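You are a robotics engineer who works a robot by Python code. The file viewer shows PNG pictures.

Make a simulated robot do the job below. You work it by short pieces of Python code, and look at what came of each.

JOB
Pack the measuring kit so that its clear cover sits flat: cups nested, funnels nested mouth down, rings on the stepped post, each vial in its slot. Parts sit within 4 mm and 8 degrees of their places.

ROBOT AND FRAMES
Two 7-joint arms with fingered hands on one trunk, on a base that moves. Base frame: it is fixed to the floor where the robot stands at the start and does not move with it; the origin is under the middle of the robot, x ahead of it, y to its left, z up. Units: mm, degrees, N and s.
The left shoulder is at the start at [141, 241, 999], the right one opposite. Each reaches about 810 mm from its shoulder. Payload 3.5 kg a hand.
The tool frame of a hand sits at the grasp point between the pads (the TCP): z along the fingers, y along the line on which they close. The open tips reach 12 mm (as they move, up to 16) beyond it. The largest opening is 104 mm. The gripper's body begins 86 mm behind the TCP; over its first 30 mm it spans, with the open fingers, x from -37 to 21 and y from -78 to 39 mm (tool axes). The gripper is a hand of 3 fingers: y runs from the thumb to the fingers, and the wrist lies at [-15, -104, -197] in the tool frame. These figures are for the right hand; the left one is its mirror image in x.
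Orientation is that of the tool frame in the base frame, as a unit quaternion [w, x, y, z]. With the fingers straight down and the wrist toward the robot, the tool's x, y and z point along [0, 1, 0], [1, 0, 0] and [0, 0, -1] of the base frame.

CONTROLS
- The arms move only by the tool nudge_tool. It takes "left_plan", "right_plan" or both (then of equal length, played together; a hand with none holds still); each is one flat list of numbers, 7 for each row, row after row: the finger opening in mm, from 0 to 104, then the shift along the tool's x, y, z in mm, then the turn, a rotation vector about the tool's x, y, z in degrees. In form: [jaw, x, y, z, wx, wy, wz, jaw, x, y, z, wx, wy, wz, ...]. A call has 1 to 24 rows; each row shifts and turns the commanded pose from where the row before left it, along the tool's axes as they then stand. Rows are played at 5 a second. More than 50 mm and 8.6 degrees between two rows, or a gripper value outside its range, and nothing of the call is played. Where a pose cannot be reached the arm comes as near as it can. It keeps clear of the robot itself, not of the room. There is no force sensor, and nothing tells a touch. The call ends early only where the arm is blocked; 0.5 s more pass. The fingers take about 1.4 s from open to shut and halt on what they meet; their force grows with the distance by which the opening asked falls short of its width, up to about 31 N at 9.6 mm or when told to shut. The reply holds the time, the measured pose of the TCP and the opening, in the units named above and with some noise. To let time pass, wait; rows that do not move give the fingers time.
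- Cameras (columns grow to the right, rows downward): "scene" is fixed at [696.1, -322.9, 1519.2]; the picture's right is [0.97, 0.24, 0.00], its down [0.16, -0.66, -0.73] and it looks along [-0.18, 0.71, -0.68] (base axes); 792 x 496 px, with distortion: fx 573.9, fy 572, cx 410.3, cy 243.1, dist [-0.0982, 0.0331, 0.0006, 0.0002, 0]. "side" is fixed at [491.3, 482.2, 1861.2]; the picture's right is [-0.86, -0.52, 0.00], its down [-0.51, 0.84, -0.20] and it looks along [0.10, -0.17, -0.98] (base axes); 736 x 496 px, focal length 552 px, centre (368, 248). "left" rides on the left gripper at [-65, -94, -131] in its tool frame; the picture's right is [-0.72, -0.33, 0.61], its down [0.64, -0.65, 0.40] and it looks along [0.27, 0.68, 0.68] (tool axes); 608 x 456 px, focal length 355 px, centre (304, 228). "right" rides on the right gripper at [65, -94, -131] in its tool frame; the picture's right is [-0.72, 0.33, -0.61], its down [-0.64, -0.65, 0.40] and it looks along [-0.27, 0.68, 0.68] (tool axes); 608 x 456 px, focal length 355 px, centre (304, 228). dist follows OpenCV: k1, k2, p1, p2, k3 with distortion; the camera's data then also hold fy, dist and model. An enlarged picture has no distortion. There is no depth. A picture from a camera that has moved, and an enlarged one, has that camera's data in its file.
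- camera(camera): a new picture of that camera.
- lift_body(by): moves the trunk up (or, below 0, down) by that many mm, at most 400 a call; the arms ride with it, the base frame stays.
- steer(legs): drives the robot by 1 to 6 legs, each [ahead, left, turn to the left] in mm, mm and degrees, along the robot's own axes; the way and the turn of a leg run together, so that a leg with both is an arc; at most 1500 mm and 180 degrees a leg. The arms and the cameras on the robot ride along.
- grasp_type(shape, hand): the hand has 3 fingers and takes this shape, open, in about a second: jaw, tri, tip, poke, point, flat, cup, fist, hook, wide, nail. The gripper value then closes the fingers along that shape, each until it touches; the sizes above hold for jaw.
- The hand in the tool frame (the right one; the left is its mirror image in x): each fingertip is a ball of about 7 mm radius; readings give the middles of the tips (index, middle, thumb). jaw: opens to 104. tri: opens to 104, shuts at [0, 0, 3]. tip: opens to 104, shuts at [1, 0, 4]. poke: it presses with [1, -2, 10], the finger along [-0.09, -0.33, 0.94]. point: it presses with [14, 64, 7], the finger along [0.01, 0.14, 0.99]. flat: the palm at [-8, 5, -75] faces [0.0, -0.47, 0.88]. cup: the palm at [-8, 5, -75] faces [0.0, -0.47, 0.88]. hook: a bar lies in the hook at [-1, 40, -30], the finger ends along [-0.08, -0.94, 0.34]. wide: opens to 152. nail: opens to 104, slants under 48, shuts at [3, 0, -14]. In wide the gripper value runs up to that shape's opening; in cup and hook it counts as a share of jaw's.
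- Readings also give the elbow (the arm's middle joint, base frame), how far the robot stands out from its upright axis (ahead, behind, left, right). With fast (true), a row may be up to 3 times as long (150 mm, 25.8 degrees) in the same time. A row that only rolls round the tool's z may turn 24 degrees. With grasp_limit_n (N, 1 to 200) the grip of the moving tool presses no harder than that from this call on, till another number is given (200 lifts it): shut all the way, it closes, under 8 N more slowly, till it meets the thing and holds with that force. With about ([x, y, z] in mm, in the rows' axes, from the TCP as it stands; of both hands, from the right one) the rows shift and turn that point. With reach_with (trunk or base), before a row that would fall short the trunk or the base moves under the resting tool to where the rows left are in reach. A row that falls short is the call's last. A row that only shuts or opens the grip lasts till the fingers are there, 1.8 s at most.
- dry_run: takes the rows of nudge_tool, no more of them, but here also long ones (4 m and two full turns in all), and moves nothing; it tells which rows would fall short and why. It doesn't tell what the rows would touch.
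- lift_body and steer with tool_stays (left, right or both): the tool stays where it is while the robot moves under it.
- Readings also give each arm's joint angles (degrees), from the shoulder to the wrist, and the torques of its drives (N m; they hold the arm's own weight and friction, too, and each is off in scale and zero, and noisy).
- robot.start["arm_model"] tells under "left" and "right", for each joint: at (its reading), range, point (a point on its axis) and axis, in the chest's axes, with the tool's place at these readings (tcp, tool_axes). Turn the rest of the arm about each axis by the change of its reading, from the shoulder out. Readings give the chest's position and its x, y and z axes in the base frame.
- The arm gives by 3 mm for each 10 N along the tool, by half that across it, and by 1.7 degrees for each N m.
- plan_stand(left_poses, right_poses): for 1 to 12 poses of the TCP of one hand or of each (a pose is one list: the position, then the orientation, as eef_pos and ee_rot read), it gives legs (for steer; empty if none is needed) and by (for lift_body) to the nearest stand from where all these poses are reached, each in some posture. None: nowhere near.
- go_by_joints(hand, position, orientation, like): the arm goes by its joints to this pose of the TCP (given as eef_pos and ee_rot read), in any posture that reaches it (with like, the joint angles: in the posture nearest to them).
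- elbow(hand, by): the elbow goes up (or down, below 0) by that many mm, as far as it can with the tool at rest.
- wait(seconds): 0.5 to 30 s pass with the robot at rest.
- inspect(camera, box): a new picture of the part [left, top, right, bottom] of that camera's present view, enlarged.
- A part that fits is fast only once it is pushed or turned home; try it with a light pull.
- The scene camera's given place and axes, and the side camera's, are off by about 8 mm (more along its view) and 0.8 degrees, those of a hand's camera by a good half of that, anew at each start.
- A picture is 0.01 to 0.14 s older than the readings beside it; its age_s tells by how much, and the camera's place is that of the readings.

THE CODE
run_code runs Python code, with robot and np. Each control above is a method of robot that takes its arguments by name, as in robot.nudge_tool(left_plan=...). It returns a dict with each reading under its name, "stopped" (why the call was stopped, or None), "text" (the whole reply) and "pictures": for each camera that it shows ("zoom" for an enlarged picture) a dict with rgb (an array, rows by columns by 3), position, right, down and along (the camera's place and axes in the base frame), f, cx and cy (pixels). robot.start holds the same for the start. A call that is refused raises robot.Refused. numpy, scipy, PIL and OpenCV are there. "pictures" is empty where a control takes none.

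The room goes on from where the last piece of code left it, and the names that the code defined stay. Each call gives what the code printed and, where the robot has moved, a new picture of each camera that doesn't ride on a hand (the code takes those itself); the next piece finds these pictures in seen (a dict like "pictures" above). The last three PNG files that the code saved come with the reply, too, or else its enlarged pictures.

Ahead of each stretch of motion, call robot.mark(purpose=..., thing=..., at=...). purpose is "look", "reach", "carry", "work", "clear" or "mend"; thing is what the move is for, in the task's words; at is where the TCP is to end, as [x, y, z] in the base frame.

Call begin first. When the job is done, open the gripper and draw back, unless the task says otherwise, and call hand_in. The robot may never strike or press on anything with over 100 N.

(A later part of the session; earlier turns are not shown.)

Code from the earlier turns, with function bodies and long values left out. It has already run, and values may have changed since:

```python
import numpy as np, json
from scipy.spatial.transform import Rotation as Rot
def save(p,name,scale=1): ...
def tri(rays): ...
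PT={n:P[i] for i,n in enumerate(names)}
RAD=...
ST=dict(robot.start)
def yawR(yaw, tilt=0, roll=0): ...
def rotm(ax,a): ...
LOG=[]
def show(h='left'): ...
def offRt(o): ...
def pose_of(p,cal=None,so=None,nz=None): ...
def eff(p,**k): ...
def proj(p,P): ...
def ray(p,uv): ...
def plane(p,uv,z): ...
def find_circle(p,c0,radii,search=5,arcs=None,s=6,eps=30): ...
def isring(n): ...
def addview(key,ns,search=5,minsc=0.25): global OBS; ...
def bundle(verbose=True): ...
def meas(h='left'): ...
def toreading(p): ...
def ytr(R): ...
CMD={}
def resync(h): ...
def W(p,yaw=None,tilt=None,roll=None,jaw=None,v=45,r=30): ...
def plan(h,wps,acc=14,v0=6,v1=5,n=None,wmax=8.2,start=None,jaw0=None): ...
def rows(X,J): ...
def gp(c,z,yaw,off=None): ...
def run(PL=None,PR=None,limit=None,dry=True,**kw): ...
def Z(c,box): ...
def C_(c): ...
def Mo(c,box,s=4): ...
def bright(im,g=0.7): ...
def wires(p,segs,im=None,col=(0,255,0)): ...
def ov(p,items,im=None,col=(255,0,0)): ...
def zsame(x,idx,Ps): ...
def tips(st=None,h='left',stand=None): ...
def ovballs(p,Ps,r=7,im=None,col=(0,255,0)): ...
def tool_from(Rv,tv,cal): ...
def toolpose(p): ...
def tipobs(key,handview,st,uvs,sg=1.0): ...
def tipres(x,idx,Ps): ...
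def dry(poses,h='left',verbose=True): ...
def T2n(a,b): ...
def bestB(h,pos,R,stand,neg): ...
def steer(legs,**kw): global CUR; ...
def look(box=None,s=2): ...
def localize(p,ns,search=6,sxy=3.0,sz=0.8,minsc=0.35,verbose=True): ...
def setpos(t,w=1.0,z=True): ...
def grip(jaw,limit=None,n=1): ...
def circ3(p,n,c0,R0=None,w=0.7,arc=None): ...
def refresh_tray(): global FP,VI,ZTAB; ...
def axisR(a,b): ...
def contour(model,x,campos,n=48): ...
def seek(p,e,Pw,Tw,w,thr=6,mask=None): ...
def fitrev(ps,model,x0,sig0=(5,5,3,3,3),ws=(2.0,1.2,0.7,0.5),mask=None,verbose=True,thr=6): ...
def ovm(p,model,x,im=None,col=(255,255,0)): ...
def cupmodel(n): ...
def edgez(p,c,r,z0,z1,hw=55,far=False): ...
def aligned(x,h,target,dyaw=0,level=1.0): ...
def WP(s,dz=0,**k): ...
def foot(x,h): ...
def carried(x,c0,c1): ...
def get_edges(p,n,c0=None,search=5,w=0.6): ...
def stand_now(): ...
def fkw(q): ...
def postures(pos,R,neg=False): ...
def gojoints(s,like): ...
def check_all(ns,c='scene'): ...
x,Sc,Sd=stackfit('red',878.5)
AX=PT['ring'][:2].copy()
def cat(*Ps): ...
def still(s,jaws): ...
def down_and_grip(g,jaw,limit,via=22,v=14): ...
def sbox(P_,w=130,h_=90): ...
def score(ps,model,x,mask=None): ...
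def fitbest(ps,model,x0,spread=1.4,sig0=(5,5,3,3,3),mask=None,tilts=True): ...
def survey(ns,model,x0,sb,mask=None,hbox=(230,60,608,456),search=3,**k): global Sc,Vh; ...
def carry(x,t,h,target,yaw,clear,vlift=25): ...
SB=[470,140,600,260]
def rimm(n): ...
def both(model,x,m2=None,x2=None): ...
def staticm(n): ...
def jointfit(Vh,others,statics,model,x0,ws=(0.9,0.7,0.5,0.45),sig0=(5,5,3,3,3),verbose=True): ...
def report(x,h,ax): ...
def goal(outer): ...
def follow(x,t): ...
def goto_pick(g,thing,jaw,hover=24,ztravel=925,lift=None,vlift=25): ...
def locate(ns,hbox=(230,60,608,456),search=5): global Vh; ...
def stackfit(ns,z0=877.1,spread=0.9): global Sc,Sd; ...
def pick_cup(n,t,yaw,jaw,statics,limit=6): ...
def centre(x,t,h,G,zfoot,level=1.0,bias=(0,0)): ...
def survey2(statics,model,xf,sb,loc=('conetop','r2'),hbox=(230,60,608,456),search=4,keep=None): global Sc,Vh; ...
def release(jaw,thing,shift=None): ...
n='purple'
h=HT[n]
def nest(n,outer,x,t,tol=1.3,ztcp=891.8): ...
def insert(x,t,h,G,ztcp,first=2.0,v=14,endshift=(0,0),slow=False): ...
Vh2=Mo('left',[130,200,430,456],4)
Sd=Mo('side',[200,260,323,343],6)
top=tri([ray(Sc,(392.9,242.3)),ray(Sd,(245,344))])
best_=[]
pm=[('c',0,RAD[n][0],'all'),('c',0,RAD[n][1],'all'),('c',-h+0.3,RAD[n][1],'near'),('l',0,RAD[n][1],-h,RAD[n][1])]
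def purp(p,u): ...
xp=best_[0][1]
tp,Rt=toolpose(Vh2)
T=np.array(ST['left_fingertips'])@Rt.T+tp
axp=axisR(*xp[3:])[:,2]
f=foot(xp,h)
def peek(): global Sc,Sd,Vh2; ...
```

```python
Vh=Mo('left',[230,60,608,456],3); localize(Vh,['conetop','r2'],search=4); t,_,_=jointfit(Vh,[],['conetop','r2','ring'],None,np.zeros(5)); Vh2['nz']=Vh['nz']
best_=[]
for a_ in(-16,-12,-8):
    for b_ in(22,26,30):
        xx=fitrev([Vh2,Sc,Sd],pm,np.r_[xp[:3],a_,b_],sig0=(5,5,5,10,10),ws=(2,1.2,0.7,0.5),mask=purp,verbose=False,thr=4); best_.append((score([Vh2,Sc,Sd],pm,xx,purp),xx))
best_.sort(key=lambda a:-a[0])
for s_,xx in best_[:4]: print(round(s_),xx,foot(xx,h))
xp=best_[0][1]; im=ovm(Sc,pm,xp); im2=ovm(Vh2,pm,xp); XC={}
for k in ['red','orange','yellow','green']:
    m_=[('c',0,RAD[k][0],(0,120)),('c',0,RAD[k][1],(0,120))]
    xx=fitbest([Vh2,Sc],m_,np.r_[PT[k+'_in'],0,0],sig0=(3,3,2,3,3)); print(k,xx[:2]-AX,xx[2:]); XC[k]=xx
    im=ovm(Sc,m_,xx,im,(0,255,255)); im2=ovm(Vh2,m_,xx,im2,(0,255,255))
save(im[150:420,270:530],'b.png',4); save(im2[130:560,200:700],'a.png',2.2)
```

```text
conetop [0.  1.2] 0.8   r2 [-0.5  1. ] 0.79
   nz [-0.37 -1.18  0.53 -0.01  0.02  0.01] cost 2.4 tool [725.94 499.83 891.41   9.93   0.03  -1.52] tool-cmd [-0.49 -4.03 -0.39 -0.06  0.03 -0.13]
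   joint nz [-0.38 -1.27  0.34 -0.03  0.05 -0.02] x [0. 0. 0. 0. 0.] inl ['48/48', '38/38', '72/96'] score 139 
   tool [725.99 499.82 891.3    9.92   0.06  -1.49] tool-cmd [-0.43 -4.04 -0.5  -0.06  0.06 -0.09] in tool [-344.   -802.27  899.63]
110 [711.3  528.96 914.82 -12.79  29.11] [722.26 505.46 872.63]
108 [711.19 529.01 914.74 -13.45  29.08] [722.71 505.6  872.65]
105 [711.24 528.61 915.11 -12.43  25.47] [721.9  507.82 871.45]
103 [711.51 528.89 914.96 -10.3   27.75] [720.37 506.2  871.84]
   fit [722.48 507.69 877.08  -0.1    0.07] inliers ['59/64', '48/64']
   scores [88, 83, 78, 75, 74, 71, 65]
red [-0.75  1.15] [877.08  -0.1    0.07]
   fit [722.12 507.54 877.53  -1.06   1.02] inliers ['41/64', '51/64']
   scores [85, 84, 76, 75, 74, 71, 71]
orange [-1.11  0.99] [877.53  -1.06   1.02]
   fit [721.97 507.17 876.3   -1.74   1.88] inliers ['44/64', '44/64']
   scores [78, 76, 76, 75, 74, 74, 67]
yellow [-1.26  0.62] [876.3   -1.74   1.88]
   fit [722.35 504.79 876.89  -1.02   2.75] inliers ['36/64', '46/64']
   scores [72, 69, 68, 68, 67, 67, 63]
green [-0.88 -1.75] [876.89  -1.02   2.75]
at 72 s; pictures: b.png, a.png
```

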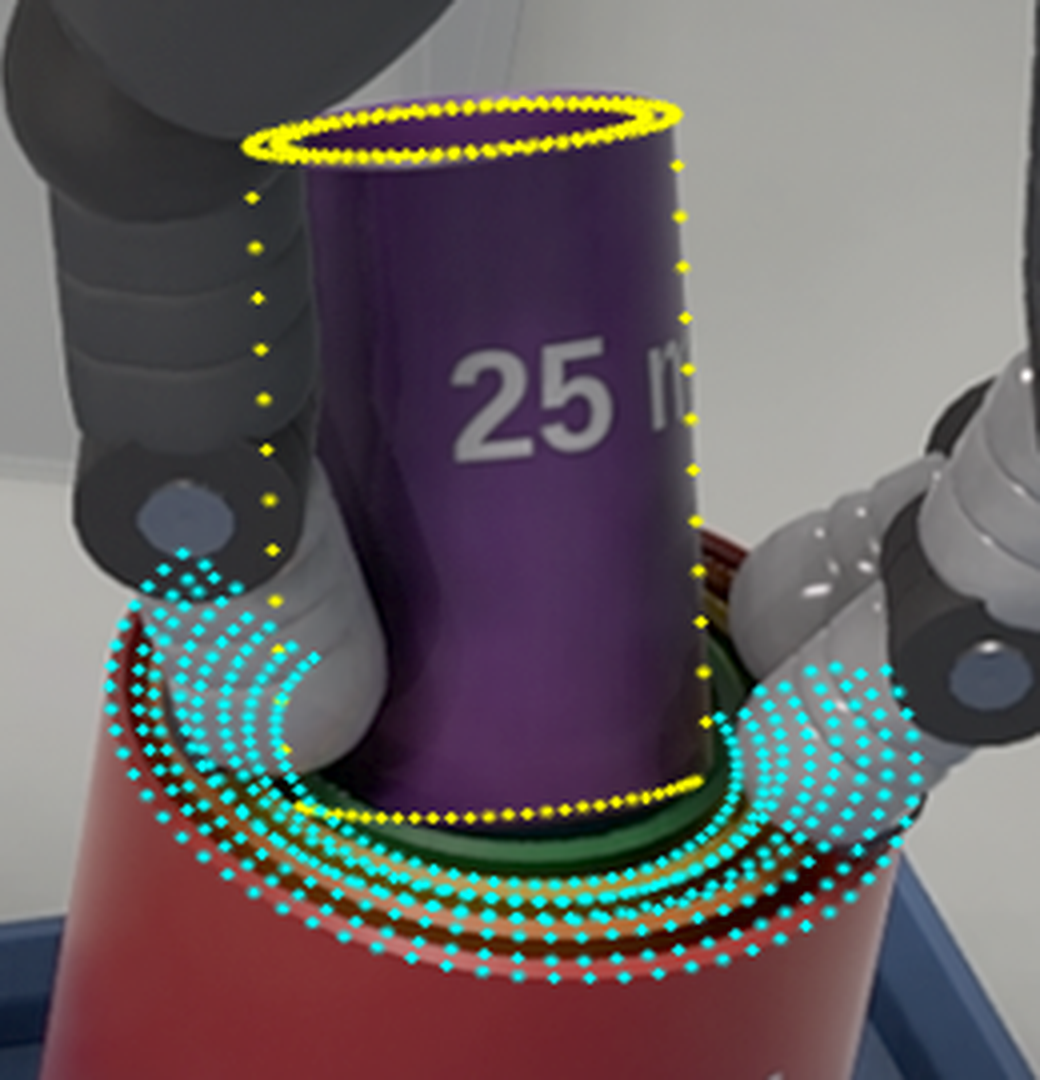

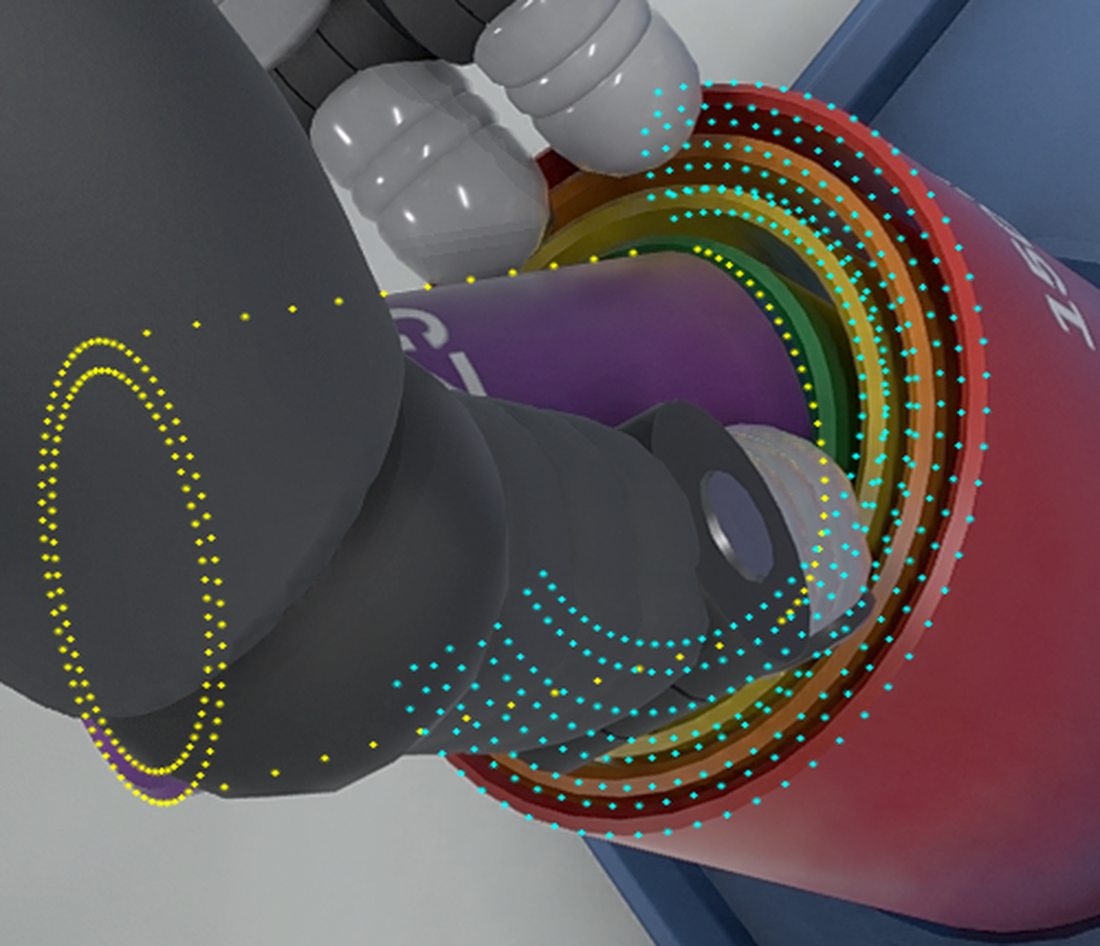

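```python
CMD['left'][:3]=t[:3]
xq=np.r_[xp[:3],-12.3,27.0]; axq=axisR(*xq[3:])[:,2]; az=np.degrees(np.arctan2(axq[1],axq[0])); tl=np.degrees(np.arccos(axq[2])); print(az,tl)
yw=az-90
for rl in (tl,-tl):
    if -yawR(yw,0,rl)[:,2]@axq>0.99: roll=rl
Rg=yawR(yw,0,roll); g=np.r_[xq[:3]-Rg@[2.2,-2.0,-3.0],yw,0,roll]; print(g)
c=CMD['left']; mid=np.r_[c[:3]+(g[:3]-c[:3])*0.35+[0,0,7],yw-2,0,roll*0.35]
PL=plan('left',[WP(mid,jaw=54,v=9,r=8),WP(g,v=9)],v0=3,v1=3,wmax=6)
for s in PL[0]:
    R_=yawR(*s[3:]); print(np.round(s,1),'cup top in tool',np.round(R_.T@(xq[:3]-s[:3]),1),'mid',np.round(R_.T@(xq[:3]-25*axq-s[:3]),1))
print(robot.dry_run(left_plan=rows(*PL))['text'][:200])
```

```text
115.65329481330079 29.476920361892933
[714.57 526.77 913.3   25.65   0.   -29.48]
[726.  499.8 891.3  10.    0.   -1.4] cup top in tool [ 30.7  -9.4 -24.3] mid [19.4 -6.1 -2.2]
[725.1 501.9 894.6  13.    0.   -3.4] cup top in tool [ 28.2  -7.3 -21.9] mid [17.5 -4.7  0.5]
[723.8 505.1 899.5  17.6   0.   -6.4] cup top in tool [ 24.6  -4.6 -18.1] mid [15.  -2.9  4.8]
[722.1 508.9 904.1  21.6   0.  -10.1] cup top in tool [ 20.4  -2.7 -14.5] mid [12.2 -1.8  9.1]
[720.2 513.6 907.6  23.9   0.  -15.1] cup top in tool [ 15.2  -1.9 -11.5] mid [ 9.  -1.5 12.7]
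[718.  518.6 909.9  24.7   0.  -20.5] cup top in tool [ 9.8 -1.8 -8.9] mid [ 5.9 -1.6 15.8]
[715.9 523.6 912.   25.3   0.  -26. ] cup top in tool [ 4.9 -1.9 -5.6] mid [ 3.4 -1.8 19.4]
[714.6 526.8 913.3  25.7   0.  -29.5] cup top in tool [ 2.2 -2.  -3. ] mid [ 2.2 -2.  22. ]
every row is in reach
left fingertips at the last pose, as now bent (base frame): [[735.0, 528.0, 911.0], [729.0, 542.0, 902.0], [696.0, 516.0, 908.0]]
at 72 s; pictures: scene, side
```

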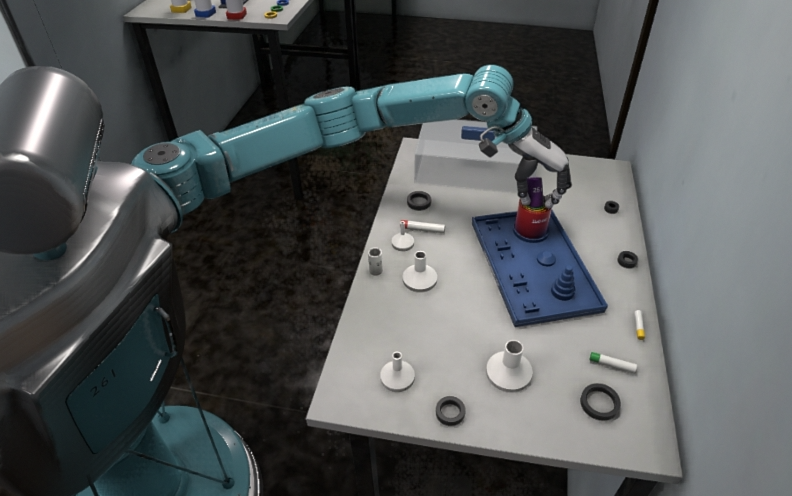

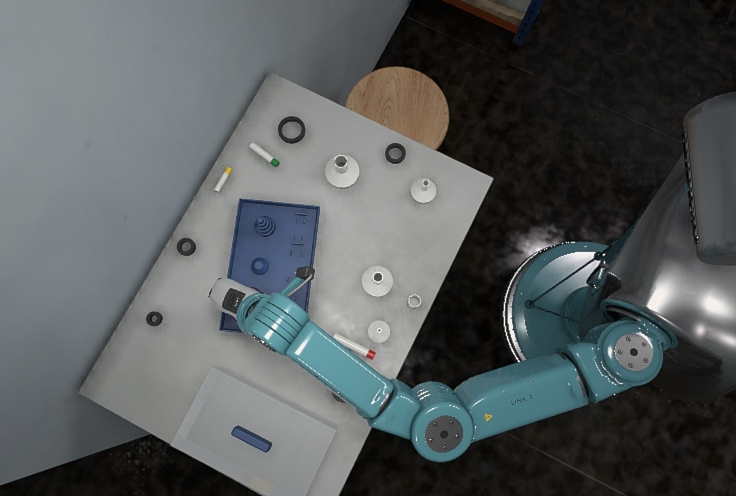

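```python
robot.mark(purpose='mend',thing='purple cup: new grip at its rim',at=list(toreading(g[:3])))
run(cat(still(CMD['left'],[54]),PL))
Vh=Mo('left',[230,60,608,456],3); localize(Vh,['conetop','r2'],search=5); t,_,_=jointfit(Vh,[],['conetop','r2','ring'],None,np.zeros(5))
Sc=Mo('scene',[470,150,602,233],6); Sd=Mo('side',[200,260,323,343],6)
xp=fitbest([Vh,Sc,Sd],pm,xq,mask=purp,sig0=(5,5,5,8,8)); R_=yawR(*t[3:]); print('in tool',R_.T@(xp[:3]-t[:3]),'axis in tool',R_.T@axisR(*xp[3:])[:,2],'foot',foot(xp,h))
save(ovm(Vh,pm,xp),'a.png'); save(ovm(Sc,pm,xp)[60:480,200:600],'b.png',2.5); save(bright(Sd['rgb']),'c.png')
```

```text
left t 74.8 cmd [714.57 526.77 913.3   25.65   0.   -29.48] meas-cmd [ 0.42  0.22 -2.    0.03  0.11 -0.13] w 52.3 
   q [99.1, 69.4, -56.8, 64.0, 85.1, -63.6, 31.2] elbow [309.9, 537.5, 990.6] chest z 1007.2
   conetop [1.3 1.3] 0.76   r2 [1. 1.] 0.81
   nz [-1.7  -1.14  0.52 -0.    0.02  0.02] cost 3.7 tool [714.34 526.16 911.8   25.74   0.29 -29.61] tool-cmd [-0.23 -0.61 -1.5   0.09  0.29 -0.14]
   joint nz [-1.59 -1.33  0.53  0.01  0.05  0.03] x [0. 0. 0. 0. 0.] inl ['48/48', '37/38', '48/96'] score 124 
   tool [714.4  526.06 911.8   25.77   0.29 -29.59] tool-cmd [-0.17 -0.72 -1.5   0.11  0.29 -0.12] in tool [ 306.22 -876.62  869.62]
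   fit [711.22 528.8  914.76 -13.37  27.45] inliers ['90/139', '98/139', '94/139']
   scores [273, 272, 272, 259, 203, 195, 194]
in tool [ 1.88 -1.66 -4.49] axis in tool [ 0.01 -0.01 -1.  ] foot [722.68 506.59 872.  ]
at 75 s; pictures: scene, side, a.png, b.png, c.png
```

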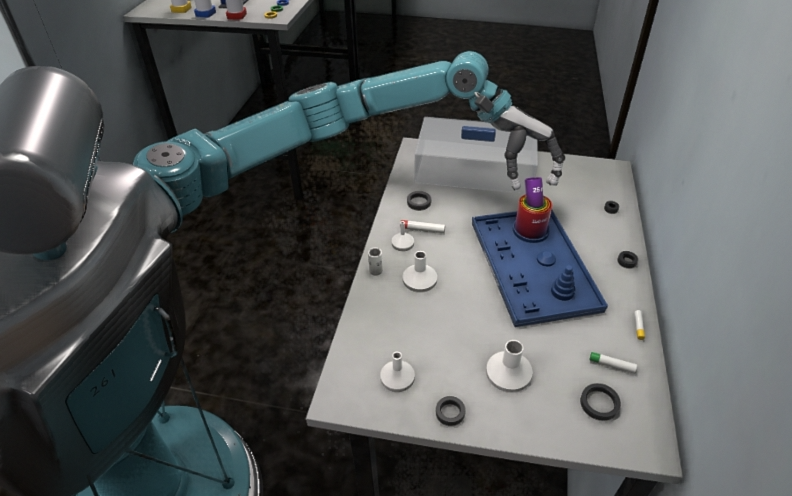

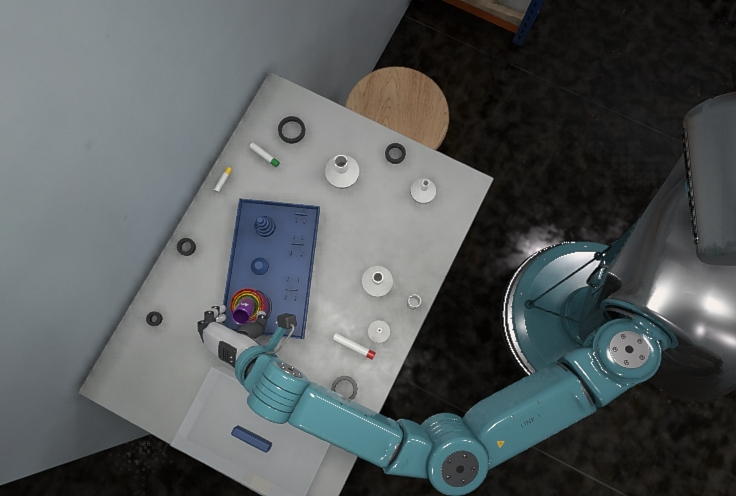

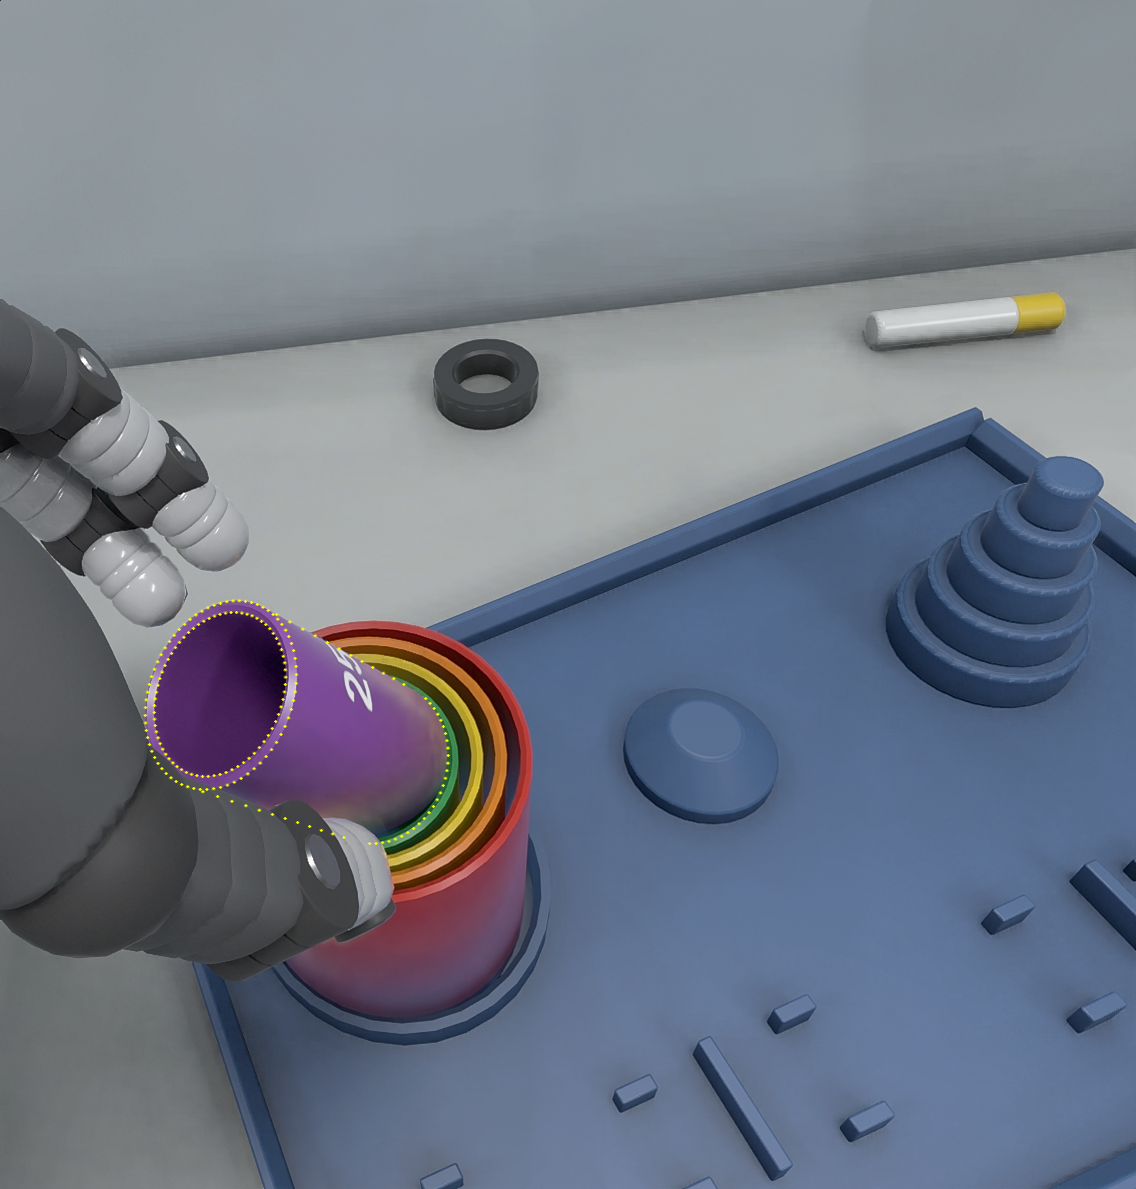

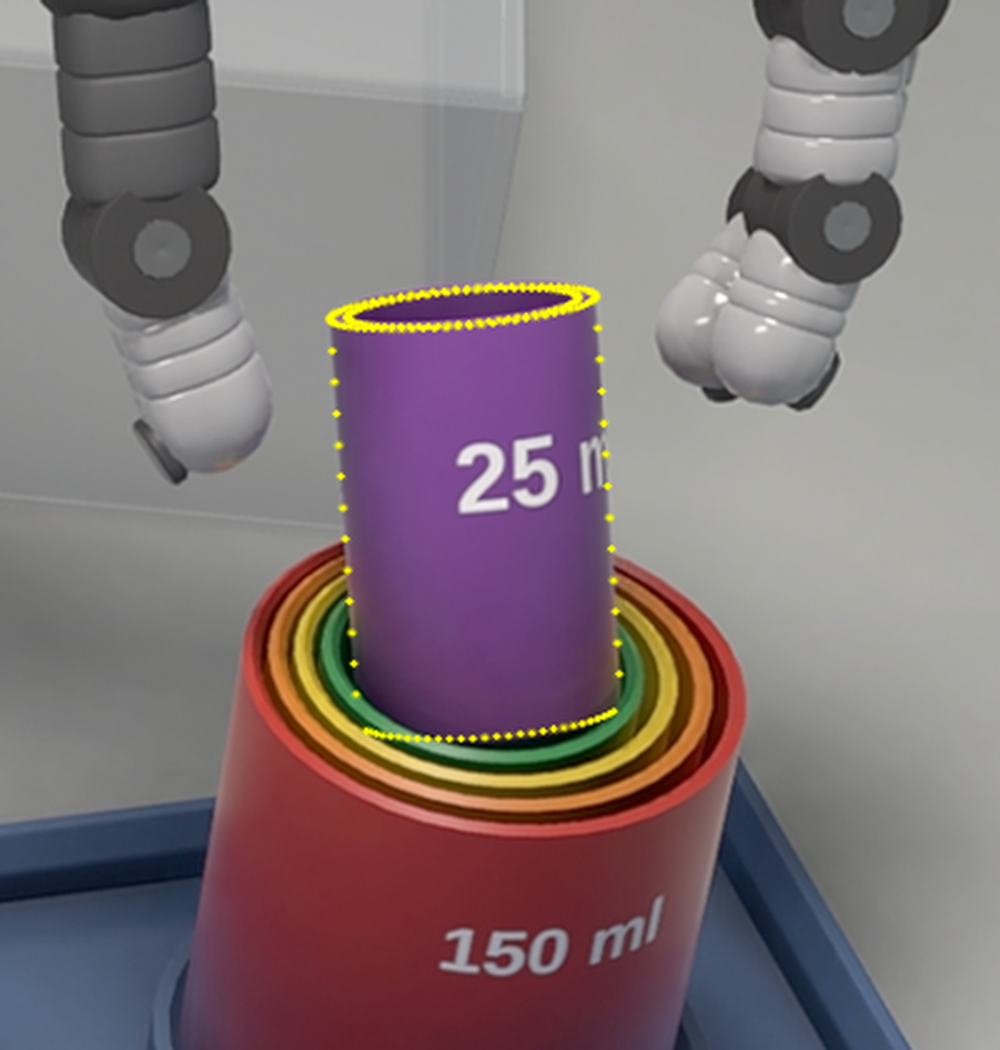

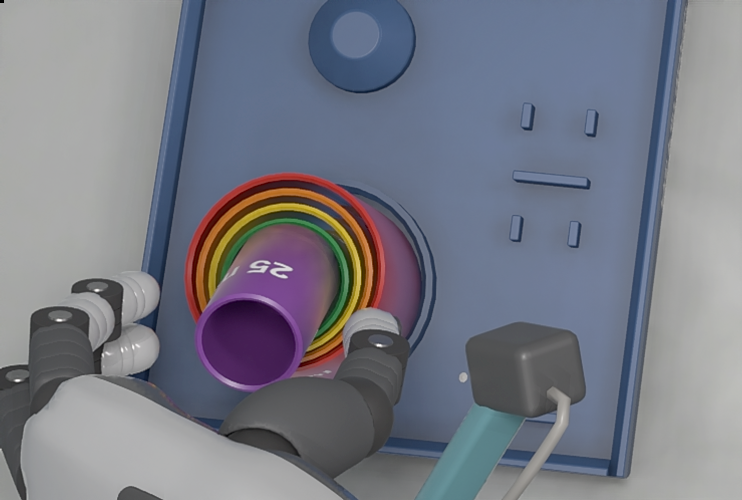

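```python
def fitstack(views,ks,guess,arc=(0,110),spread=0.8):
    out={}
    for k in ks:
        m_=[('c',0,RAD[k][0],arc),('c',0,RAD[k][1],arc)] if arc else rimm(k)
        xx=fitbest(views,m_,guess[k],sig0=(3,3,2,3,3),spread=spread); print(k,xx[:2]-AX,xx[2:]); out[k]=xx
    return out
guess={k:np.r_[AX+d,877.2,0,0] for k,d in dict(red=(-0.7,1.2),orange=(-1.3,2.6),yellow=(-2.0,4.0),green=(-2.6,5.4)).items()}
XC=fitstack([Vh,Sc,Sd],list(guess),guess,arc=None)
im=bright(Sd['rgb']); im2=bright(Sc['rgb'])
for k in XC: im=ovm(Sd,rimm(k),XC[k],im); im2=ovm(Sc,rimm(k),XC[k],im2)
save(np.hstack([im[130:410,150:430],im2[160:440,260:540]]),'c.png',2.5)
CMD['left'][:3]=t[:3]
grip(0,limit=8); print(ST['left_fingertips'])
```

```text
fit [722.36 507.71 877.11  -0.18   0.08] inliers ['65/96', '77/96', '78/96']
   scores [211, 210, 209, 208, 208, 207, 207]
red [-0.86  1.16] [877.11  -0.18   0.08]
   fit [721.82 508.65 877.21  -0.13  -0.18] inliers ['65/96', '77/96', '73/96']
   scores [205, 205, 204, 204, 163, 147, 147]
orange [-1.4  2.1] [877.21  -0.13  -0.18]
   fit [721.24 509.34 877.23  -0.08  -0.23] inliers ['71/96', '75/96', '72/96']
   scores [202, 202, 166, 151, 150, 140, 140]
yellow [-1.99  2.79] [877.23  -0.08  -0.23]
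   fit [720.81 511.2  876.5    0.01  -0.77] inliers ['58/96', '66/96', '54/96']
   scores [158, 149, 132, 131, 131, 129, 121]
green [-2.42  4.66] [876.5    0.01  -0.77]
left t 76.3 cmd [714.4  526.06 911.8   25.65   0.   -29.48] meas-cmd [ 0.59  1.04 -0.5   0.01  0.05 -0.04] w 23.3 
   q [99.1, 69.4, -56.8, 64.0, 85.0, -63.7, 31.2] elbow [306.7, 531.3, 991.9] chest z 1007.1
[[-5.8, 18.5, 4.5], [10.7, 19.0, 4.7], [0.3, -20.8, 3.1]]
at 76 s; pictures: scene, side, c.png
```

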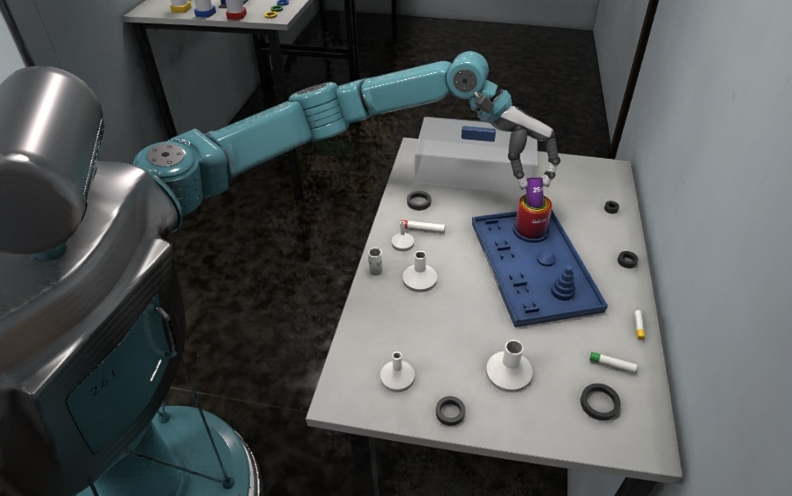

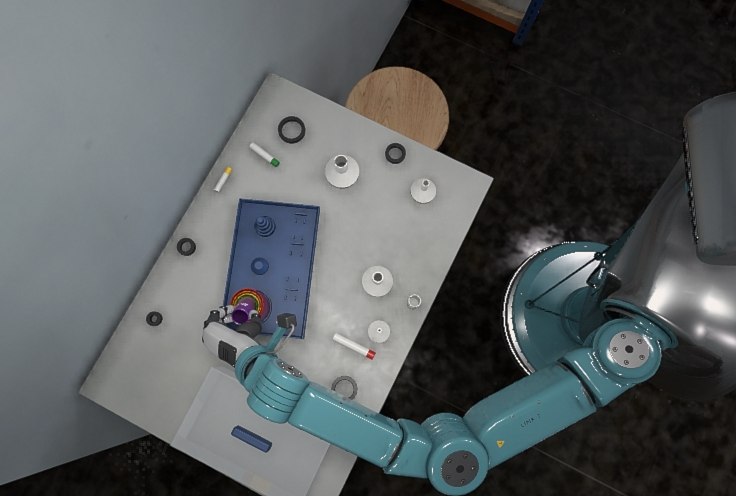

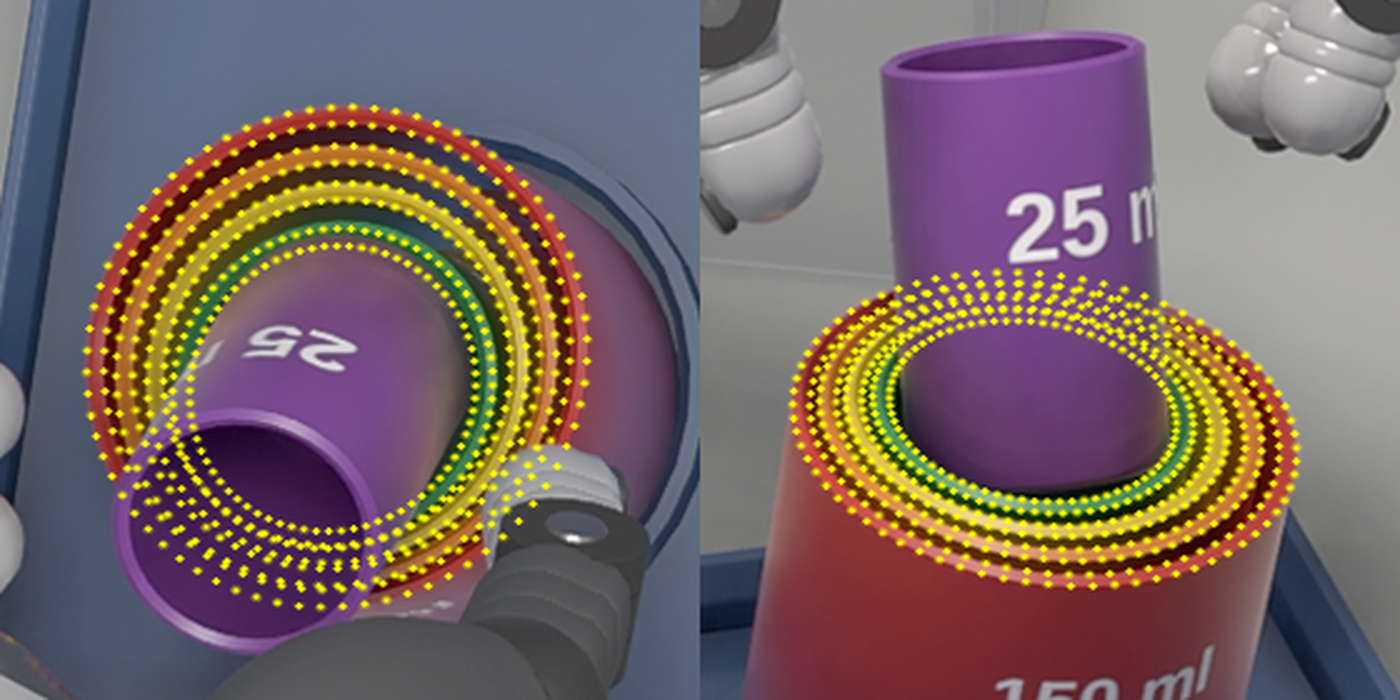

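```python
t,x=survey2(['conetop','r2'],pm,lambda t_: xp,[470,150,602,233]); report(x,h,AX)
CMD['left'][:3]=t[:3]; GC=AX+[-2.3,3.5]; f0=foot(x,h); wps=[]
for lev,fr,z in [(0.2,0.3,0.8),(0.4,0.58,1.4),(0.67,0.87,1.8),(1.0,1.0,1.8)]:
    Ro=axisR(x[3],x[4]); rv=Rot.from_matrix(Ro).as_rotvec(); ax_=np.cross(Ro[:,2],[0,0,1]); ang=np.arcsin(np.linalg.norm(ax_)); D=rotm(ax_/np.linalg.norm(ax_),ang*lev)
    c=CMD['left']; ft_=np.r_[f0[:2]+(GC-f0[:2])*fr,f0[2]+z]; s=np.r_[ft_+D@(c[:3]-f0),ytr(D@yawR(*c[3:]))]; wps.append(WP(s,v=5,r=2))
PL=plan('left',wps,v0=2,v1=2,wmax=4.5); print(np.round(PL[0],1))
robot.mark(purpose='mend',thing='purple cup: stand it upright in the green cup',at=list(toreading(PL[0][-1][:3])))
run(PL)
t,x=survey2(['conetop','r2'],pm[:2]+[('l',0,RAD[n][1],-h+8,RAD[n][1])],follow(x,t),SB); report(x,h,GC); both(pm,x)
```

```text
fit [712.38 529.65 914.67 -12.15  28.37] inliers ['99/139', '107/139']
   scores [187, 186, 177, 160, 154, 144, 144]
   joint nz [-1.75 -1.38  0.6  -0.04 -0.01  0.11] x [712.22 529.78 914.52 -12.34  28.41] inl ['47/48', '38/38', '101/139', '111/139'] score 271 
   tool [714.36 525.87 911.77  25.77   0.29 -29.61] tool-cmd [-0.04 -0.19 -0.02  0.12  0.29 -0.14] in tool [ 2.52 -0.22 -4.59]
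foot z 871.97 foot off [-0.43  0.22] top off [-11.01  23.24] lean [-12.34  28.41]
[[714.4 525.9 911.8  25.7   0.  -29.5]
 [715.  524.4 913.2  25.7   0.1 -26.4]
 [715.9 522.3 914.9  25.6   0.1 -22.2]
 [716.8 520.1 916.3  25.6   0.2 -18.1]
 [717.8 517.8 917.4  25.6   0.3 -14. ]
 [718.9 515.3 918.1  25.6   0.3  -9.8]
 [720.1 512.7 918.5  25.6   0.4  -5.7]
 [721.4 509.9 918.6  25.5   0.4  -1.6]
 [722.2 508.  918.7  25.5   0.5   1.3]]
left t 78.7 cmd [722.23 507.98 918.65  25.52   0.49   1.29] meas-cmd [ 0.43  2.19 -0.75  0.08  0.09  0.16] w 22.7 
   q [111.8, 57.8, -68.9, 65.8, 58.3, -81.0, 34.2] elbow [358.1, 496.9, 1018.2] chest z 1007.6
   fit [719.88 511.35 923.69  -0.22   1.03] inliers ['87/120', '112/120']
   scores [177, 177, 150, 129, 124, 122, 113]
   joint nz [-0.77 -1.03  0.5  -0.02  0.03  0.07] x [719.83 511.22 923.71  -0.23   0.98] inl ['48/48', '35/38', '86/120', '110/120'] score 267 
   tool [721.55 509.41 918.8   25.61   0.8    1.44] tool-cmd [-0.68  1.43  0.15  0.09  0.31  0.15] in tool [ 2.5  -0.7  -4.86]
foot z 874.2 foot off [-0.9   0.33] top off [-1.1   1.18] lean [-0.23  0.98]
at 79 s; pictures: scene, side, a.png, b.png
```

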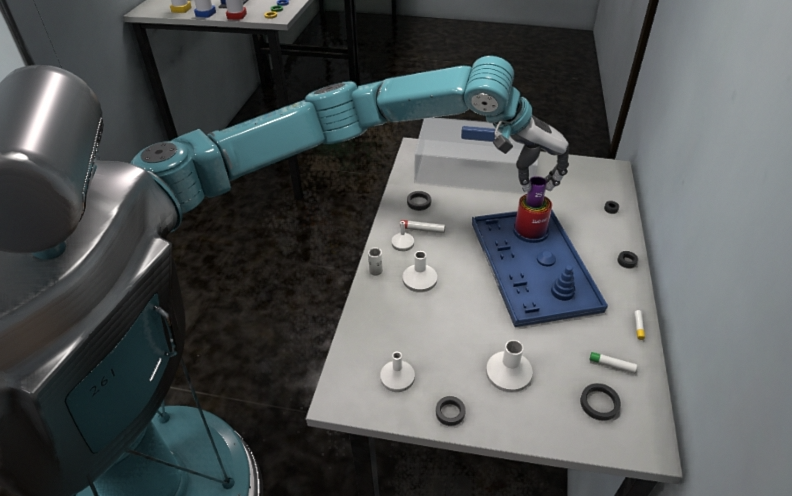

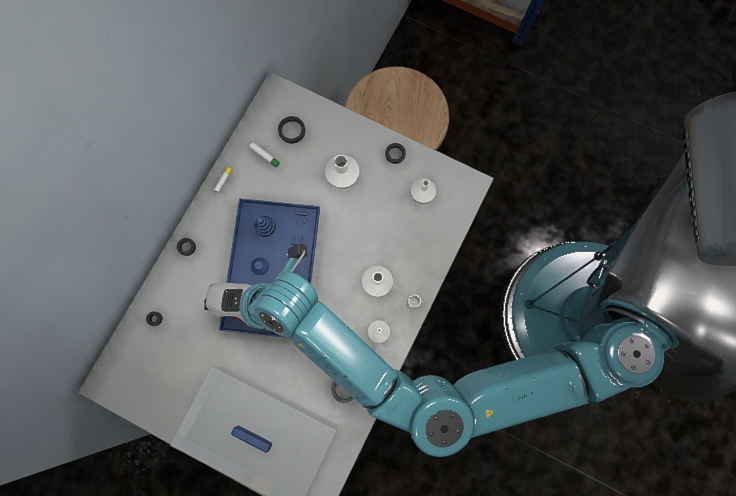

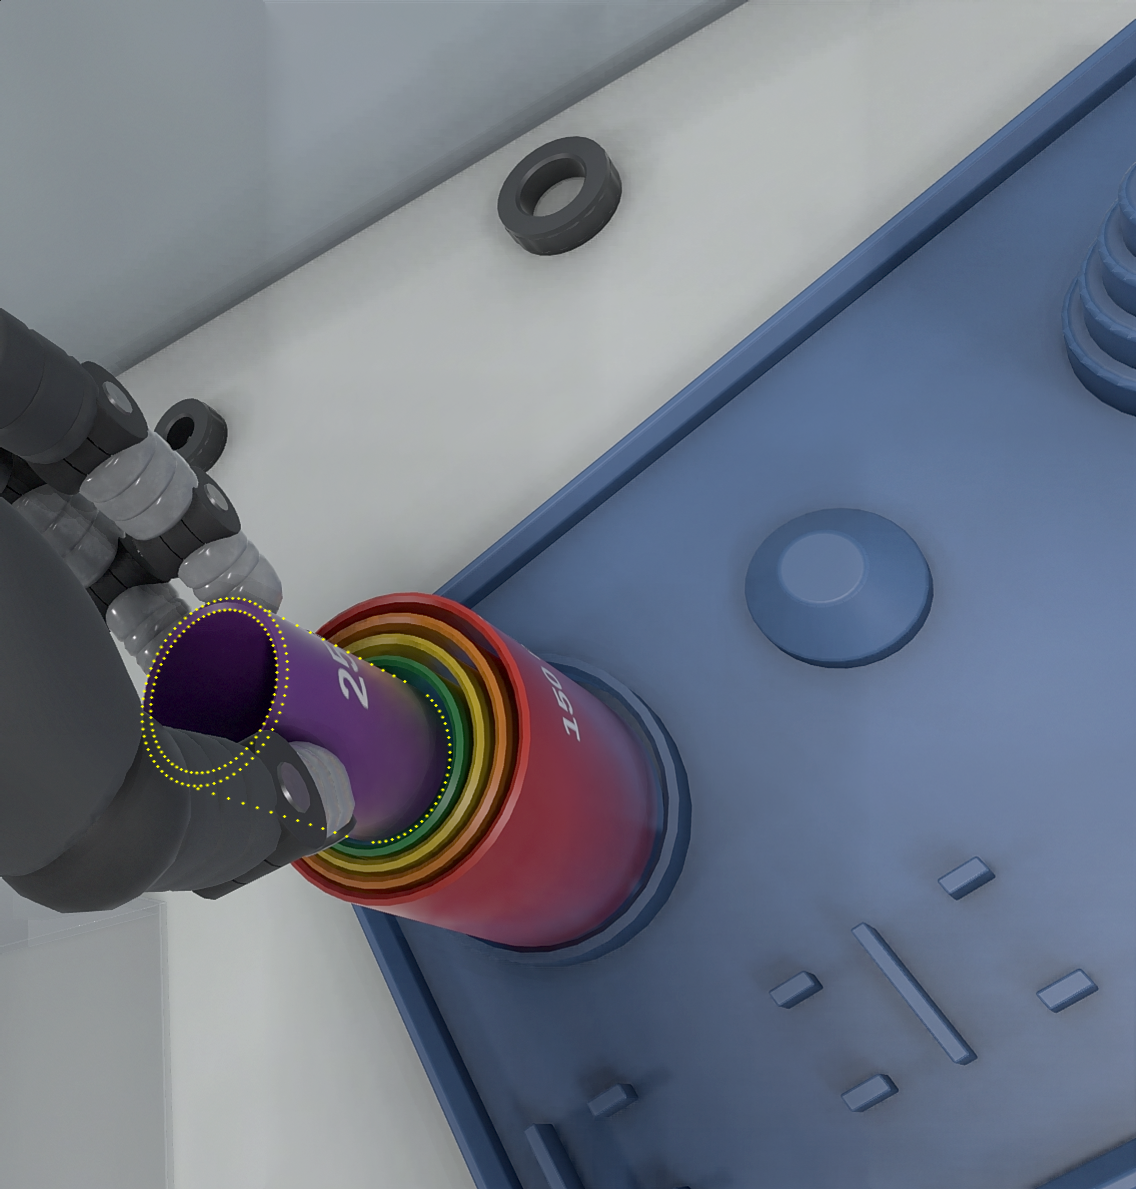

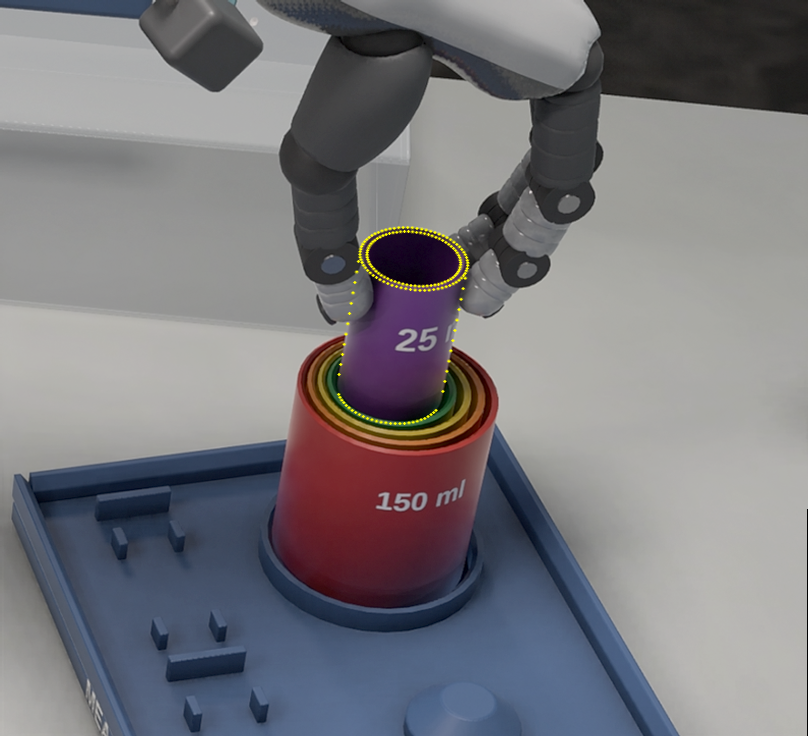

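```python
CMD['left'][:3]=t[:3]; g0=aligned(x,h,[*(GC+[0.2,-0.3]),foot(x,h)[2]],level=0.7); g1=aligned(x,h,[*(AX+[0.7,-1.0]),foot(x,h)[2]],level=0.7)
a_=g0.copy(); a_[2]=897; b_=g1.copy(); b_[2]=892.5
robot.mark(purpose='carry',thing='purple cup into the green cup',at=list(toreading(b_[:3])))
run(plan('left',[WP(a_,v=6,r=2),WP(b_,v=2.5)],v0=2,v1=1.5))
t,x=survey2(['conetop','r2'],pm[:2],follow(x,t),SB); print('top off axis',x[:2]-AX,'z',x[2],'lean',x[3:]); both(pm[:2],x)
```

```text
left t 80.3 cmd [725.58 504.05 892.5   25.51   0.64   1.98] meas-cmd [ 0.76  0.82 -0.8   0.08  0.2  -0.09] w 22.9 
   q [108.4, 57.8, -69.2, 67.3, 57.3, -78.5, 36.6] elbow [359.0, 493.8, 1005.0] chest z 1007.6
   fit [724.14 505.34 898.06   0.03  -0.58] inliers ['70/96', '89/96']
   scores [154, 153, 117, 112, 112, 110, 96]
   joint nz [-0.72 -1.76  0.39  0.05 -0.02 -0.02] x [724.16 505.4  898.03  -0.05  -0.58] inl ['48/48', '38/38', '69/96', '90/96'] score 235 
   tool [725.93 504.06 892.91  25.55   0.92   1.95] tool-cmd [ 0.35  0.01  0.41  0.04  0.28 -0.03] in tool [ 2.15 -0.94 -5.07]
top off axis [ 0.93 -1.15] z 898.0326097220977 lean [-0.05 -0.58]
at 80 s; pictures: scene, side, a.png, b.png
```

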